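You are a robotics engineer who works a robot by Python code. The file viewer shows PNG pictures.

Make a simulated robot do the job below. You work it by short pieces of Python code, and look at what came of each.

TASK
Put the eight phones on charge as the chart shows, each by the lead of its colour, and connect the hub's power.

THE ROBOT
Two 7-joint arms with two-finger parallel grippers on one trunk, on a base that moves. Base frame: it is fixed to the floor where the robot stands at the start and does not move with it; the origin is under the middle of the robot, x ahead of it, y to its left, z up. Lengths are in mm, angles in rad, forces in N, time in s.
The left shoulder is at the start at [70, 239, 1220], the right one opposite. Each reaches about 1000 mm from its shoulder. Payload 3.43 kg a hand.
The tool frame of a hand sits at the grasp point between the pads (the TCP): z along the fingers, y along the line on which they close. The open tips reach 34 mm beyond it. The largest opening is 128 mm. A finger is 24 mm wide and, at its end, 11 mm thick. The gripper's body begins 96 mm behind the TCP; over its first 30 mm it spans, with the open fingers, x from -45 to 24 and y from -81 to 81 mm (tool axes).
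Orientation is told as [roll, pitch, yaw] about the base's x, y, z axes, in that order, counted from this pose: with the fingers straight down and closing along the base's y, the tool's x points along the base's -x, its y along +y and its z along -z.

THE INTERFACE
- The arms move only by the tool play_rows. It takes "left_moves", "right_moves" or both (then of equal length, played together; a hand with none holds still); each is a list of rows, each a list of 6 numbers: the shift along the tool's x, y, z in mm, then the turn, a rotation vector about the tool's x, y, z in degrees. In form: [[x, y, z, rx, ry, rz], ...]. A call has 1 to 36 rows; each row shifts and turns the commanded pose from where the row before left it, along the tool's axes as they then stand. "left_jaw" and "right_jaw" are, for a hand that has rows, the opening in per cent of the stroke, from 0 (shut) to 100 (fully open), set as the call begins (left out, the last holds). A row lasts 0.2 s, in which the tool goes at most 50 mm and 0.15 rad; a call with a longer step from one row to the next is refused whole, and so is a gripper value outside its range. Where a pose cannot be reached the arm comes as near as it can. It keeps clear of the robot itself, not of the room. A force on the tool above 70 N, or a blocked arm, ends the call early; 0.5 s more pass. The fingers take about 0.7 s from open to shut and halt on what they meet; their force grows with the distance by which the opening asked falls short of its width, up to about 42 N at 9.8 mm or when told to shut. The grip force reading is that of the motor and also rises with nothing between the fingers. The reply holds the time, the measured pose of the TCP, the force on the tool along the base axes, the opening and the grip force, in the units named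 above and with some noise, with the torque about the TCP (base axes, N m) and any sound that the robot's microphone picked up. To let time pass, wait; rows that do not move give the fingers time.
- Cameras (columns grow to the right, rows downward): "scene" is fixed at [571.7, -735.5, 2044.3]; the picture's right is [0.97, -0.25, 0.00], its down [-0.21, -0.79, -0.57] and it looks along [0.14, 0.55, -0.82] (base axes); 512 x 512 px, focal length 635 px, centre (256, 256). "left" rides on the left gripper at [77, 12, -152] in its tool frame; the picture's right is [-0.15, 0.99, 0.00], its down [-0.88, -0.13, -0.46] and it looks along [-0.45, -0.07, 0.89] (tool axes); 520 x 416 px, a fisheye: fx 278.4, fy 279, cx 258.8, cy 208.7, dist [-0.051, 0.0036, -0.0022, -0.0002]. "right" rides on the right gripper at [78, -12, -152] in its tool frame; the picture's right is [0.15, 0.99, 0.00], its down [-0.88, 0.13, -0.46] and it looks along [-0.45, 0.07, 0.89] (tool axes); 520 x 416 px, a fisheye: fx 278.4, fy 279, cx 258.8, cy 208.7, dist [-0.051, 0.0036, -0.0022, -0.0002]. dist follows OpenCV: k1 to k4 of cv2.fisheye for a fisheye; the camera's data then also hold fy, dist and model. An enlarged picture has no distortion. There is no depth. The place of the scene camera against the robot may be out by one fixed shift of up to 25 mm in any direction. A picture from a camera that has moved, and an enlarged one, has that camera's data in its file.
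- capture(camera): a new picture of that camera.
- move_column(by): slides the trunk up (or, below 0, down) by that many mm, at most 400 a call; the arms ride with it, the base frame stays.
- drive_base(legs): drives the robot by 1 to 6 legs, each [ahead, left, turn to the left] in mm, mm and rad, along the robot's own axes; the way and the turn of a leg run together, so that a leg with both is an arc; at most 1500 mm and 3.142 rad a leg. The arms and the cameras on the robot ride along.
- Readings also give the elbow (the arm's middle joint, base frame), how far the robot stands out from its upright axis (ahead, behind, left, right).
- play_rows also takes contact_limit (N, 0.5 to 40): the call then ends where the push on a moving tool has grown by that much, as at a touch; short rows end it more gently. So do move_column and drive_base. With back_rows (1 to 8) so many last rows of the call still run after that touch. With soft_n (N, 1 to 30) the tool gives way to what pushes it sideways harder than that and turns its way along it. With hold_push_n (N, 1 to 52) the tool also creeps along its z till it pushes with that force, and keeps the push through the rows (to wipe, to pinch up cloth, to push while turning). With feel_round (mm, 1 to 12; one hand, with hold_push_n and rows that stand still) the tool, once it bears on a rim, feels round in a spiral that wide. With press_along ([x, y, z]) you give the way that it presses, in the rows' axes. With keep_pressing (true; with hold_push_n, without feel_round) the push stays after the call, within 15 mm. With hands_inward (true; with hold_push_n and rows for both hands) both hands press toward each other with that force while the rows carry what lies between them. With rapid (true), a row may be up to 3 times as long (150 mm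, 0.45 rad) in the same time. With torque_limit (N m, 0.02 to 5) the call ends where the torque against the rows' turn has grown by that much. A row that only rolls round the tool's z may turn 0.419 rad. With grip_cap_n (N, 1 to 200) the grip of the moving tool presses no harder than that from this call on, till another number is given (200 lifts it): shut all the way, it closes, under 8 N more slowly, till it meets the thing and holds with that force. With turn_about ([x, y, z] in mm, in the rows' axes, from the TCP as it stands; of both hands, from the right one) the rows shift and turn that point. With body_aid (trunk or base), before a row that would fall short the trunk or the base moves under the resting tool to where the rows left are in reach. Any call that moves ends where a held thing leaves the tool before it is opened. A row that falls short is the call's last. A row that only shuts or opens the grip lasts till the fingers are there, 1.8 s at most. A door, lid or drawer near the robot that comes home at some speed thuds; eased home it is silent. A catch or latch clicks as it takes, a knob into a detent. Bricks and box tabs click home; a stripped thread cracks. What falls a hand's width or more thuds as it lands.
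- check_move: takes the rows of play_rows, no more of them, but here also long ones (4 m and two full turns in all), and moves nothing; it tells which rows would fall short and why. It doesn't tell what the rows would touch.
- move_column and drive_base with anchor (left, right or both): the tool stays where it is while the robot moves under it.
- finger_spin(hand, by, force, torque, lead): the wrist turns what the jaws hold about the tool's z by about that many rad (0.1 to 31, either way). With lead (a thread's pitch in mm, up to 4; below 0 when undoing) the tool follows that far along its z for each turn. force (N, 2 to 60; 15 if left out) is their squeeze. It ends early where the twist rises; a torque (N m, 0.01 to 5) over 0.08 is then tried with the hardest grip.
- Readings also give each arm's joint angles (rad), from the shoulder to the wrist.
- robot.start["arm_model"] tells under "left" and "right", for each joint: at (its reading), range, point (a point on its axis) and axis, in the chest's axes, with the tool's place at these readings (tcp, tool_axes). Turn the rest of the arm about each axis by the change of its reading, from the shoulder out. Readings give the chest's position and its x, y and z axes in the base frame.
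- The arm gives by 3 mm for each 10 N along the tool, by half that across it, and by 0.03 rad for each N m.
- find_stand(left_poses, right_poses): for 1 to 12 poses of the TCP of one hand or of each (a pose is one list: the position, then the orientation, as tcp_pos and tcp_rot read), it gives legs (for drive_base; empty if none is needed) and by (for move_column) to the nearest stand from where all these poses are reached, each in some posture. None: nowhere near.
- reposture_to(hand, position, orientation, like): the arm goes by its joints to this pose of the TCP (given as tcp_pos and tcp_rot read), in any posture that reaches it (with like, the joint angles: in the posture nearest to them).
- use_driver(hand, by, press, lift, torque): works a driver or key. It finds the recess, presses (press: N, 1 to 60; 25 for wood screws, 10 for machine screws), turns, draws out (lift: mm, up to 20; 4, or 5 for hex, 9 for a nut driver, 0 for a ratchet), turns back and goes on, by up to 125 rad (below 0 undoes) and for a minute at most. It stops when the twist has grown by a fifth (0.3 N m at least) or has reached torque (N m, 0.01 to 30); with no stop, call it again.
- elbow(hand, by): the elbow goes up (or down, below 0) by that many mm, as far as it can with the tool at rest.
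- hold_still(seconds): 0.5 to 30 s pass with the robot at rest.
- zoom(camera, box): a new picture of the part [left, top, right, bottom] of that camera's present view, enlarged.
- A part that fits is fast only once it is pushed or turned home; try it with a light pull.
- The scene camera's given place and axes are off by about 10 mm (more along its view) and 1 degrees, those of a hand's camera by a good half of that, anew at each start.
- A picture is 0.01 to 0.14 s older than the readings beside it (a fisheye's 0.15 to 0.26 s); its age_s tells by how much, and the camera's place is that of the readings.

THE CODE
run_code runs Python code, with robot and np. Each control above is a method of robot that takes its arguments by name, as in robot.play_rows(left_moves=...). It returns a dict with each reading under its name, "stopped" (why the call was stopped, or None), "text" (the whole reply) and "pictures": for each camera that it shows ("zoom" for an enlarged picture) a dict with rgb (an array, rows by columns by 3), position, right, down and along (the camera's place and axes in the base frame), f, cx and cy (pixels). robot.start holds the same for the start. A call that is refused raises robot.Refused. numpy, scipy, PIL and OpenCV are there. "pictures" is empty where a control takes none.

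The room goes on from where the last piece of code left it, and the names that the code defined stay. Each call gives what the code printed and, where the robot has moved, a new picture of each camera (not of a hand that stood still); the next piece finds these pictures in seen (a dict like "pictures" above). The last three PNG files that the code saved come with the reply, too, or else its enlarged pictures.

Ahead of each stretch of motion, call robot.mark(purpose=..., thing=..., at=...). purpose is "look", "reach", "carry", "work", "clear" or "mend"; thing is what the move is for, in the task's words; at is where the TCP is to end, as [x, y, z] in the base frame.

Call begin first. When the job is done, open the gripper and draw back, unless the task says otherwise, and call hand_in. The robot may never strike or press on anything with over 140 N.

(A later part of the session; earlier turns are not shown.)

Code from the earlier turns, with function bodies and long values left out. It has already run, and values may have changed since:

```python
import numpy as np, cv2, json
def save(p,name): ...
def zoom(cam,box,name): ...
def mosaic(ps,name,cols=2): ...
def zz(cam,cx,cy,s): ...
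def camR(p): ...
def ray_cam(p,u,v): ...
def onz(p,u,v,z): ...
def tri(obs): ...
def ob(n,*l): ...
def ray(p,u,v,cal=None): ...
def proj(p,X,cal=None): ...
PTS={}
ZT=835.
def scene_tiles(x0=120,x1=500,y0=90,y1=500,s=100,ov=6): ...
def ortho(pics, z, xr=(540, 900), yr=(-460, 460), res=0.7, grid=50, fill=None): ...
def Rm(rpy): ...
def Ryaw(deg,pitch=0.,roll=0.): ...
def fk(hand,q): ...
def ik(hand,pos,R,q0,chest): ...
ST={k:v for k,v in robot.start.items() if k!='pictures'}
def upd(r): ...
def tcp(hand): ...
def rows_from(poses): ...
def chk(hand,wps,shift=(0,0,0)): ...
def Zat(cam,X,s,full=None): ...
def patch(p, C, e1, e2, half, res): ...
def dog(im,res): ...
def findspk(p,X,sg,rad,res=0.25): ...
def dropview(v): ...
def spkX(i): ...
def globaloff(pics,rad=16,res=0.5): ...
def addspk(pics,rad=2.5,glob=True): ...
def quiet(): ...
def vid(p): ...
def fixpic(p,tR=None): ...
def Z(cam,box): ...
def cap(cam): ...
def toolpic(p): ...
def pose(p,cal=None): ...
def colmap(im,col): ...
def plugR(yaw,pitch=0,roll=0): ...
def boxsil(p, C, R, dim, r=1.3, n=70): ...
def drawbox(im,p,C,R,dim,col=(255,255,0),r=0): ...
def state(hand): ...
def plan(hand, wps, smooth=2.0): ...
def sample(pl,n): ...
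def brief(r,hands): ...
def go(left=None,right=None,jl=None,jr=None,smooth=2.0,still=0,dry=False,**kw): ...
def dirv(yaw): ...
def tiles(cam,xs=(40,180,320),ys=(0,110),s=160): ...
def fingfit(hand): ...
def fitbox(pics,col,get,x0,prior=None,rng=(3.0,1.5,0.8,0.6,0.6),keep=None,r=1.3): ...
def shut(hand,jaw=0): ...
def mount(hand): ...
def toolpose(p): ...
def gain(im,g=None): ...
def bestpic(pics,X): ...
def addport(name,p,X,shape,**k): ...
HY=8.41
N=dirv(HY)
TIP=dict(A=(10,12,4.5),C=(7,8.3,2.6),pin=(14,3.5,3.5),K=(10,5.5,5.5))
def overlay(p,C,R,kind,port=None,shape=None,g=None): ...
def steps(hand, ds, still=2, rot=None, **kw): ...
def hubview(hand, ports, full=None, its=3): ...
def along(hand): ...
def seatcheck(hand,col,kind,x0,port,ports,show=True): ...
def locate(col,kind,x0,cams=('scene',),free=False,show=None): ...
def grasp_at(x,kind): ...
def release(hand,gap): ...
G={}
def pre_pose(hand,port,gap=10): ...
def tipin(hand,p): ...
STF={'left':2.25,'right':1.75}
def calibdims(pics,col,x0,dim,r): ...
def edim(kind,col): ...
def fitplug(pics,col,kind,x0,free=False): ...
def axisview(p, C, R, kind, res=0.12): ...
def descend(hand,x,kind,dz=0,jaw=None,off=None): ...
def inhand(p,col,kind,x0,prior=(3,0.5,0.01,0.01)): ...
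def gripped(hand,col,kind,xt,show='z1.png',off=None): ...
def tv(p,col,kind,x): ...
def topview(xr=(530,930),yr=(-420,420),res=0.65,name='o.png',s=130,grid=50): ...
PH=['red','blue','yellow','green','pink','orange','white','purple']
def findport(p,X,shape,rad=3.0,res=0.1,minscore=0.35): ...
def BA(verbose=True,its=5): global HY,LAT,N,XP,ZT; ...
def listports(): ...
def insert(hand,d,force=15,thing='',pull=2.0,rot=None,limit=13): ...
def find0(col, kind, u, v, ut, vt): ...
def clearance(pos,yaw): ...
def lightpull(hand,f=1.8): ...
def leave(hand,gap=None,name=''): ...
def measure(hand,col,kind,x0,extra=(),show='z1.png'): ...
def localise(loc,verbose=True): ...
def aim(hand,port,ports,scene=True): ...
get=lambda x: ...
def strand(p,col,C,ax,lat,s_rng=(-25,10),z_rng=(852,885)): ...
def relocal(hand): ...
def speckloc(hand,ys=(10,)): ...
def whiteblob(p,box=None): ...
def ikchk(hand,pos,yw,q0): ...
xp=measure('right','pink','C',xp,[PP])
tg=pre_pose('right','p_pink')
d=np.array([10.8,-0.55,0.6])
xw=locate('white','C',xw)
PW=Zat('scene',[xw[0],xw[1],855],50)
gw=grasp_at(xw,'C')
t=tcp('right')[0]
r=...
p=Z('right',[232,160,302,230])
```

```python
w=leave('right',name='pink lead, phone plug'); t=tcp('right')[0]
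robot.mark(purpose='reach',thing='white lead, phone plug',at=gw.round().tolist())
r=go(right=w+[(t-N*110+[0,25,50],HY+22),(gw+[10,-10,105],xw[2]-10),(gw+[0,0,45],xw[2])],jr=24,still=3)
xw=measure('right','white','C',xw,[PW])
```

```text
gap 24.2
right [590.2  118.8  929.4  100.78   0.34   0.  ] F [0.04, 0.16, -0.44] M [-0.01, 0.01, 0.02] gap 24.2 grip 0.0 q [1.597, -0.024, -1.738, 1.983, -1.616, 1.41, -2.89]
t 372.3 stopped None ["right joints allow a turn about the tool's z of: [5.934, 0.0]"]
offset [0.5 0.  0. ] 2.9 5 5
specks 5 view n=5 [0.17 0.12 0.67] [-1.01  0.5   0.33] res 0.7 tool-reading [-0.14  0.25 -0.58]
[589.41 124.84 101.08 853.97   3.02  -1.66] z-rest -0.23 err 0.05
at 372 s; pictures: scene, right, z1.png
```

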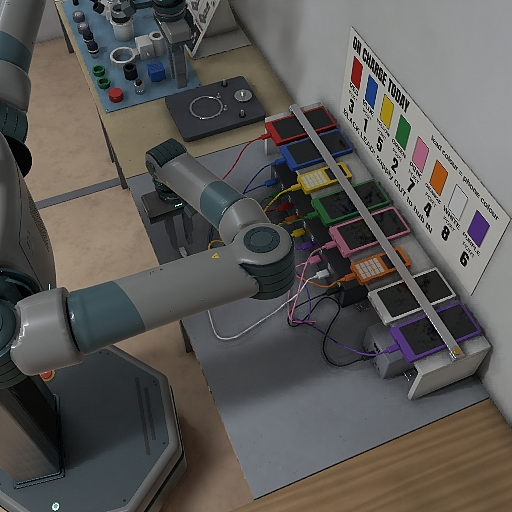

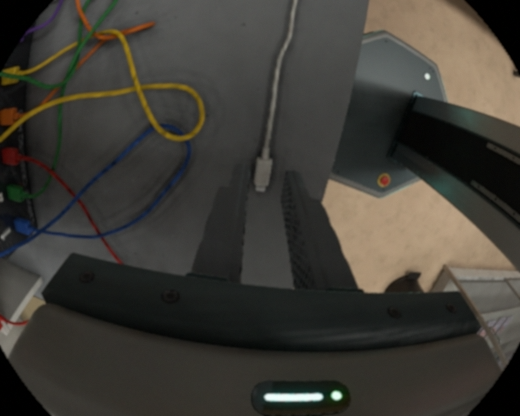

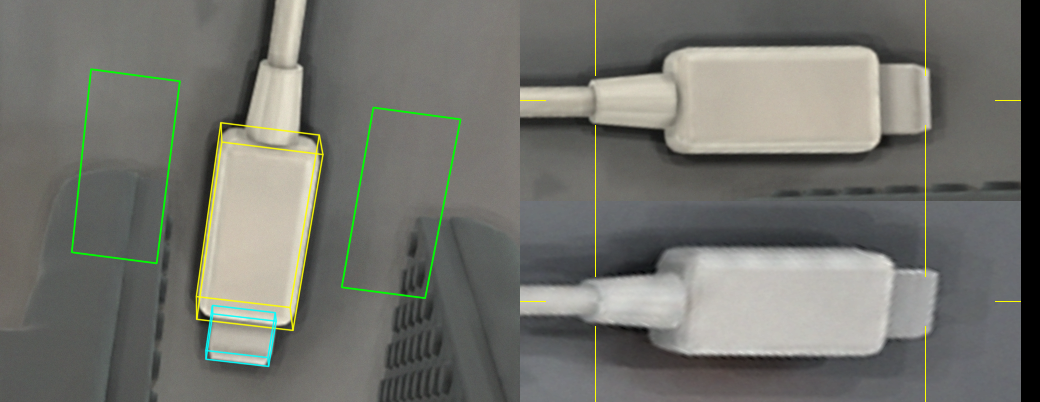

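```python
xw[2]=100.5; xw[3:]=[ZT+3.5+0.7,0,0]
r=descend('right',xw,'C')
x=gripped('right','white','C',xw,show='z2.png')
assert 10.5<ST['right_finger_gap']<12
tg=pre_pose('right','p_white'); t=tcp('right')[0]
robot.mark(purpose='carry',thing='white lead to the white phone',at=(tg+N*16).round().tolist())
r=go(right=[(t+[4,-8,55],95,25),([690,-170,1020],40,42),(tg-N*45+[0,-5,6],12,36),(tg,HY,16)],still=3)
d=aim('right','p_white',[],scene=False)
```

```text
right [590.4  118.3  884.6  100.27  -0.17  -0.06] F [-0.6, -1.0, -1.0] M [0.0, 0.0, -0.03] gap 24.2 grip 0.0 q [1.532, -0.03, -1.803, 1.965, -1.703, 1.372, -2.88]
t 373.8 stopped None ["right joints allow a turn about the tool's z of: [6.109, 0.0]"]
right [590.1  118.5  884.6  100.27  -0.06  -0.06] F [0.04, -0.12, -0.18] M [-0.01, 0.0, 0.01] gap 11.2 grip 41.6 q [1.532, -0.031, -1.803, 1.963, -1.702, 1.372, -2.88]
t 374.7 stopped None ["right joints allow a turn about the tool's z of: [6.109, 0.0]"]
offset [ 0. -1.  0.] 5.9 4 4
specks 4 view n=4 [-0.14  0.86 -0.14] [-1.2  -0.11 -0.44] res 0.7 tool-reading [-0.63  1.32  1.08]
in hand [-4.89  0.   31.18  0.01] err 0.03
right [ 897.2  -204.4  1013.2     8.77   -0.06   -0.17] F [-0.09, -0.03, -0.36] M [0.01, -0.01, 0.0] gap 11.2 grip 41.9 q [1.714, 0.553, -1.723, 1.422, -1.443, 1.513, -2.438]
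t 379.4 stopped None ["right joints allow a turn about the tool's z of: [5.585, -0.524]"]
[]
view n=23 [0.51 0.26 0.03] [-0.11  0.42 -1.15] res 2.0 tool-reading [0.46 0.68 0.07]
in hand [-4.86  0.   31.18  0.01] port-tip [ 8.99 -1.95 -0.06] axis yaw/pitch 0.37 0.05
at 379 s; pictures: scene, right, z2.png, z1.png
```

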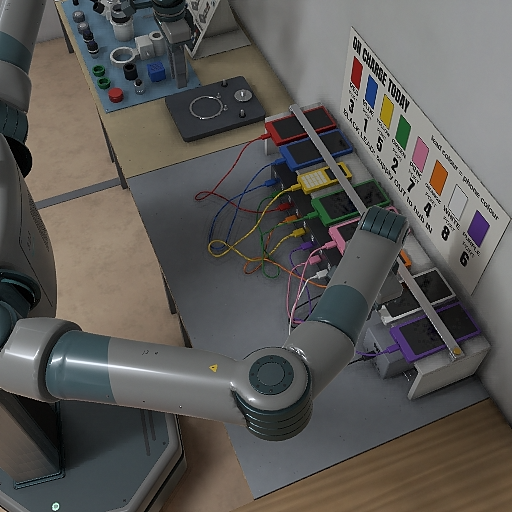

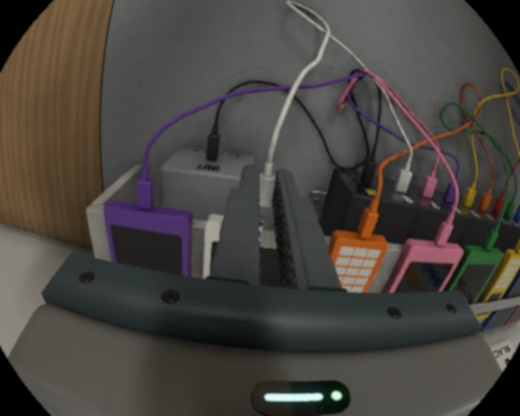

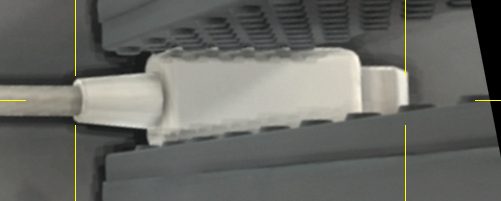

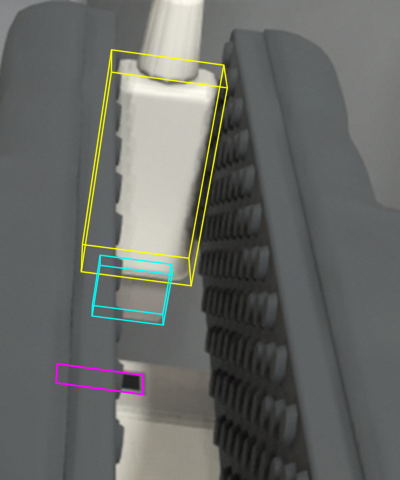

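```python
def insert(hand,d,force=15,thing='',pull=2.0,rot=None,limit=14):
    k=G[hand]['kind']; t0=tcp(hand)[0]; L=TIP[k][0]; full=d[0]+L; inn=min(L-0.5,7)
    robot.mark(purpose='work',thing=thing,at=(t0+N*full).round().tolist())
    a_=d[0]-1.5; n=int(np.ceil((inn+1.5)/2.0))
    ds=[(a_*.25,d[1]*.5,d[2]*.5),(a_*.4,d[1]*.5,d[2]*.5),(a_*.35,0,0)]+[((inn+1.5)/n,0,0)]*n
    r=steps(hand,ds,still=0,contact_limit=limit,rot=rot); tr=(tcp(hand)[0]-t0)@N; F=-np.array(r[hand+'_force'])@N
    if r['stopped'] or F>10.3 or tr<d[0]+1.2: print('STOPPED EARLY, travel %.2f of %.2f'%(tr,full)); return False
    b=L-inn+force/STF[hand]
    r=steps(hand,[(b/4,0,0)]*4,still=2); tr=(tcp(hand)[0]-t0)@N
    print('travel %.2f of %.2f'%(tr,full)); snap='snap' in r['text']
    if snap and pull is not None and -np.array(r[hand+'_mean force'])@N>10.5: r=lightpull(hand,pull)
    else: print('NO PULL DONE')
    return snap
d=np.array([9.2,-1.65,-0.3])
ok=insert('right',d,force=14.5,thing='white lead into the white phone',pull=2.6)
p=Z('right',[232,160,302,230]); save(gain(p['rgb'])[150:470,100:420],'z1.png')
```

```text
right [ 910.1  -202.8  1014.      8.77    0.69   -0.17] F [-8.1, -1.7, -0.7] M [-0.04, 0.2, -0.03] gap 11.2 grip 42.1 q [1.707, 0.524, -1.719, 1.349, -1.435, 1.525, -2.482]
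t 381.3 stopped None ["right joints allow a turn about the tool's z of: [5.76, -0.524]"]
moved 12.99 -0.32 0.80 F(n,l,z) -8.3 -0.5 -0.7
right [ 915.   -201.9  1013.7     8.71    1.03    0.11] F [-15.52, -2.23, 0.05] M [-0.09, 0.49, -0.05] gap 11.2 grip 41.9 q [1.702, 0.508, -1.717, 1.309, -1.426, 1.534, -2.505]
t 382.6 stopped None ["right joints allow a turn about the tool's z of: [5.585, -0.349]", 'heard: snap']
moved 4.98 0.17 -0.30 F(n,l,z) -15.7 0.1 0.1
travel 17.97 of 15.80
right [ 914.3  -202.6  1012.8     8.71   -0.23    0.17] F [0.35, 0.29, -0.12] M [0.01, -0.03, -0.03] gap 11.2 grip 42.2 q [1.707, 0.529, -1.716, 1.356, -1.443, 1.515, -2.478]
t 383.7 stopped None ["right joints allow a turn about the tool's z of: [5.76, -0.524]"]
moved -0.80 -0.59 -0.90 F(n,l,z) 0.4 0.2 -0.1
right [ 914.1  -202.6  1012.7     8.77   -0.46    0.11] F [5.84, 0.74, -0.9] M [0.06, -0.13, 0.0] gap 11.2 grip 41.5 q [1.707, 0.534, -1.716, 1.365, -1.447, 1.51, -2.473]
t 384.4 stopped None ["right joints allow a turn about the tool's z of: [5.76, -0.524]"]
moved -0.20 0.03 -0.10 F(n,l,z) 5.9 -0.1 -0.9
at 384 s; pictures: scene, right, z1.png
```

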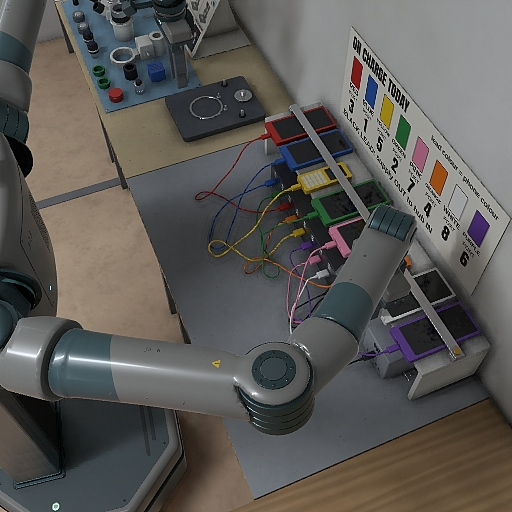

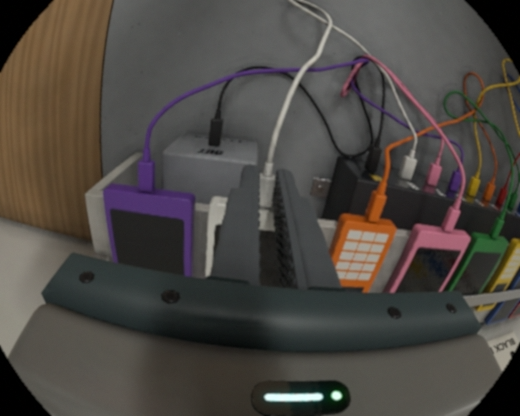

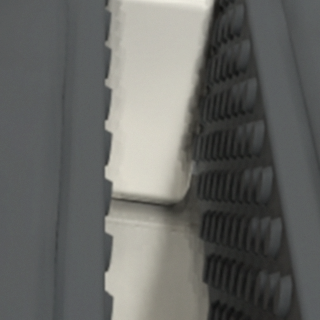

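```python
w=leave('right',name='white lead, phone plug')
robot.mark(purpose='clear',thing='hands clear of the phones',at=[530,-510,1110])
r=go(right=w+[(w[0][0]-N*80+[0,-40,40],HY),([530,-510,1110],0)],still=2)
full=cap('scene'); ims=[]
names=['h%d'%i for i in range(1,9)]+['IN','OUT']+['p_'+n for n in PH]
for n in names:
    q=Zat('scene',PTS[n]-N*6,32,full); u,v=proj(q,PTS[n]-N*8).astype(int); im=np.pad(gain(q['rgb'],1.7),((160,160),(160,160),(0,0)))[v+40:v+280,u+20:u+300].copy(); cv2.putText(im,n,(4,16),0,0.55,(255,255,0),2); ims.append(im)
mosaic(ims[:10],'z1.png',5); mosaic(ims[10:],'z2.png',4)
T=topview(yr=(-420,420),xr=(560,1020),res=0.6,s=130,grid=0)
```

```text
gap 24.2
right [ 528.8  -508.6  1110.7    -0.11   -0.06   -0.11] F [-0.34, -0.33, -0.18] M [-0.01, -0.02, 0.0] gap 24.2 grip 0.1 q [1.988, 1.676, -1.529, 2.265, -1.302, 1.943, -2.498]
t 388.7 stopped None ["right joints allow a turn about the tool's z of: [5.411, -0.524]"]
at 389 s; pictures: scene, right, z1.png, z2.png, o.png
```

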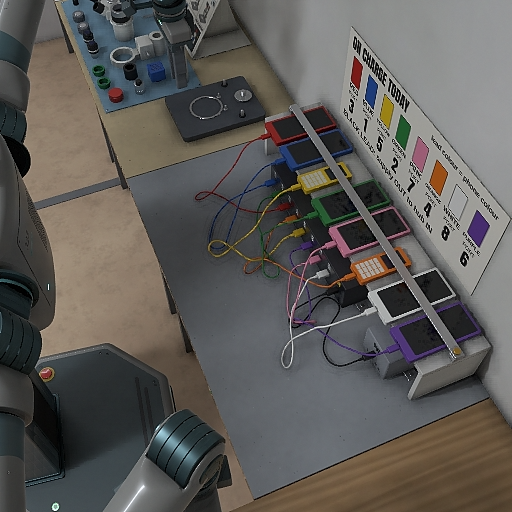

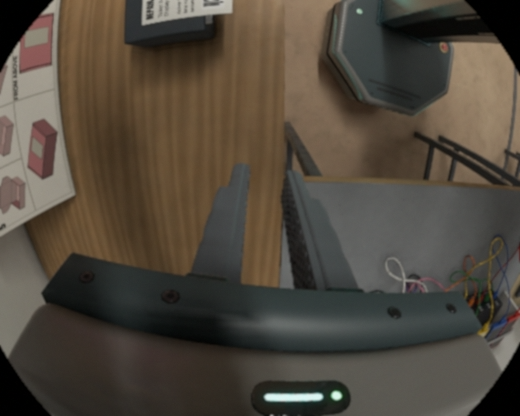

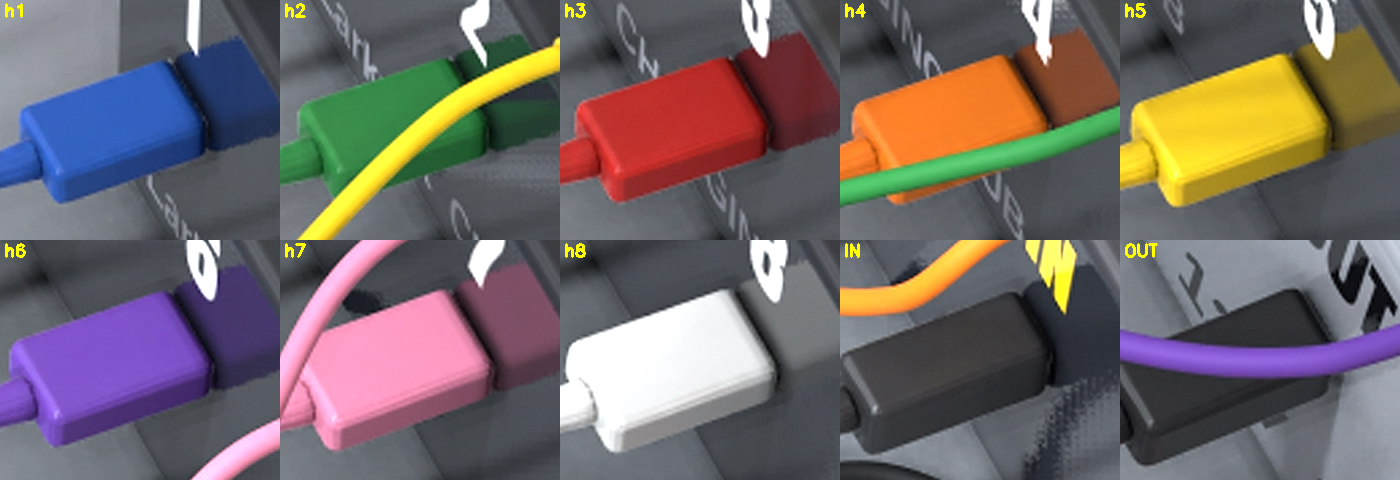

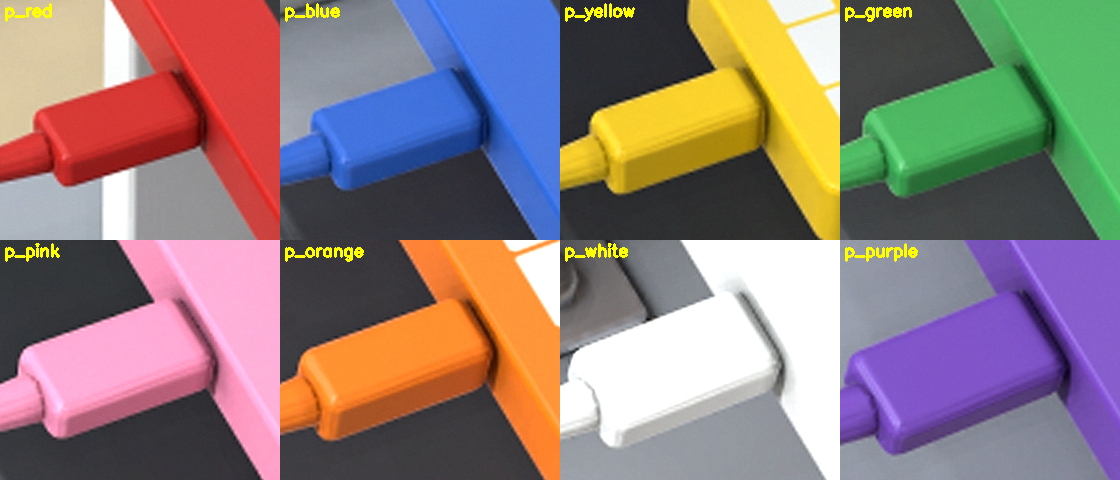

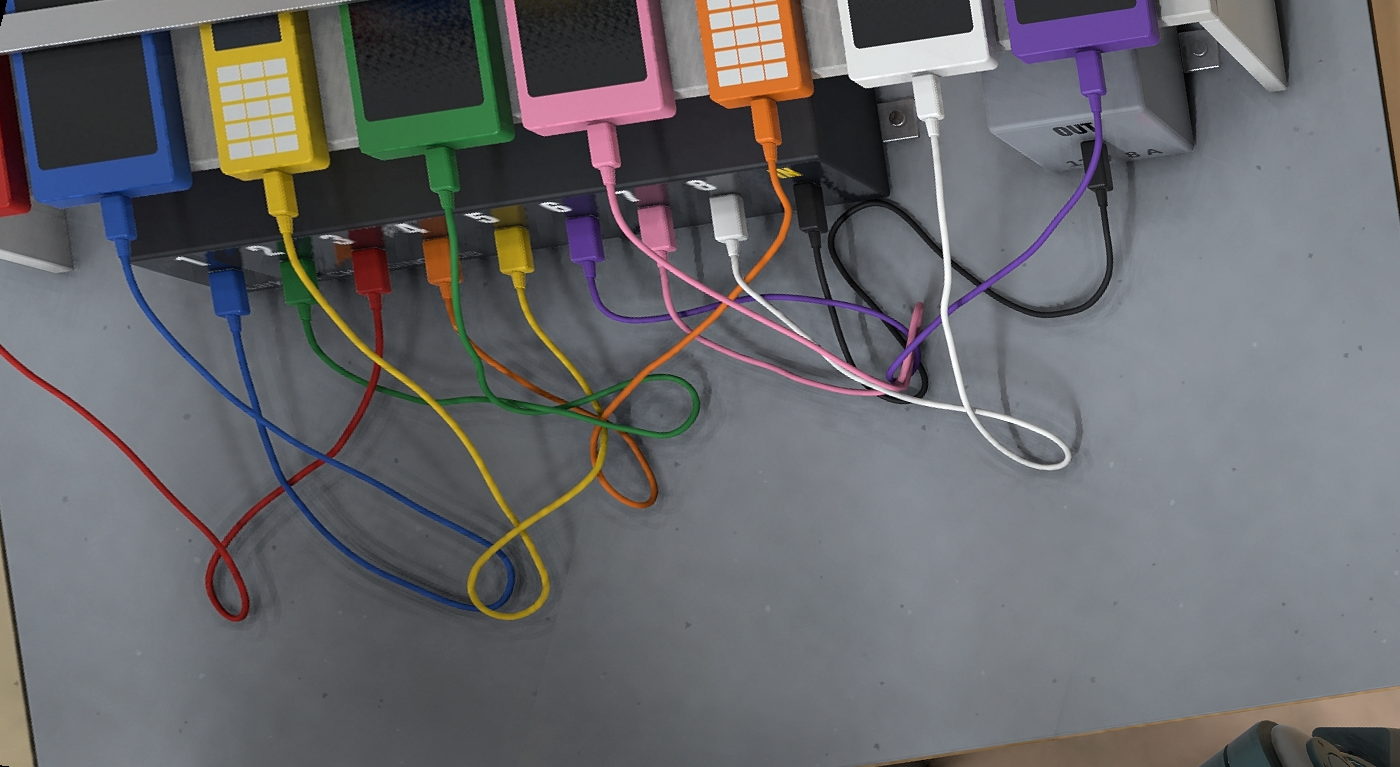

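```python
from PIL import Image
r = robot.capture(camera="scene")
p = r["pictures"]["scene"]
Image.fromarray(np.asarray(p["rgb"]).astype(np.uint8)).resize((1024,1024), Image.LANCZOS).save("final_scene.png")
print(r["text"][:1500])
```

```text
taken
at 389 s; pictures: final_scene.png
```

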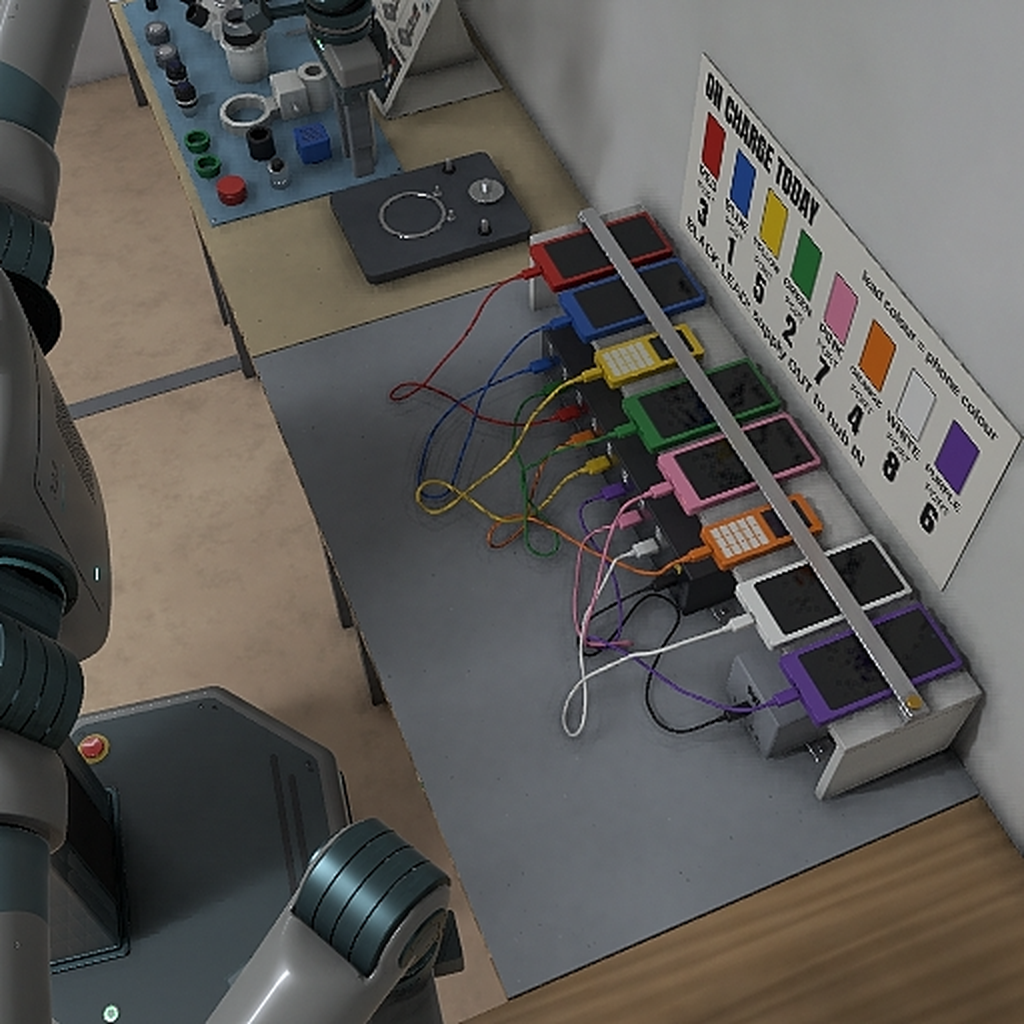

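Request:
hand_in()

```text
Handed in.
```

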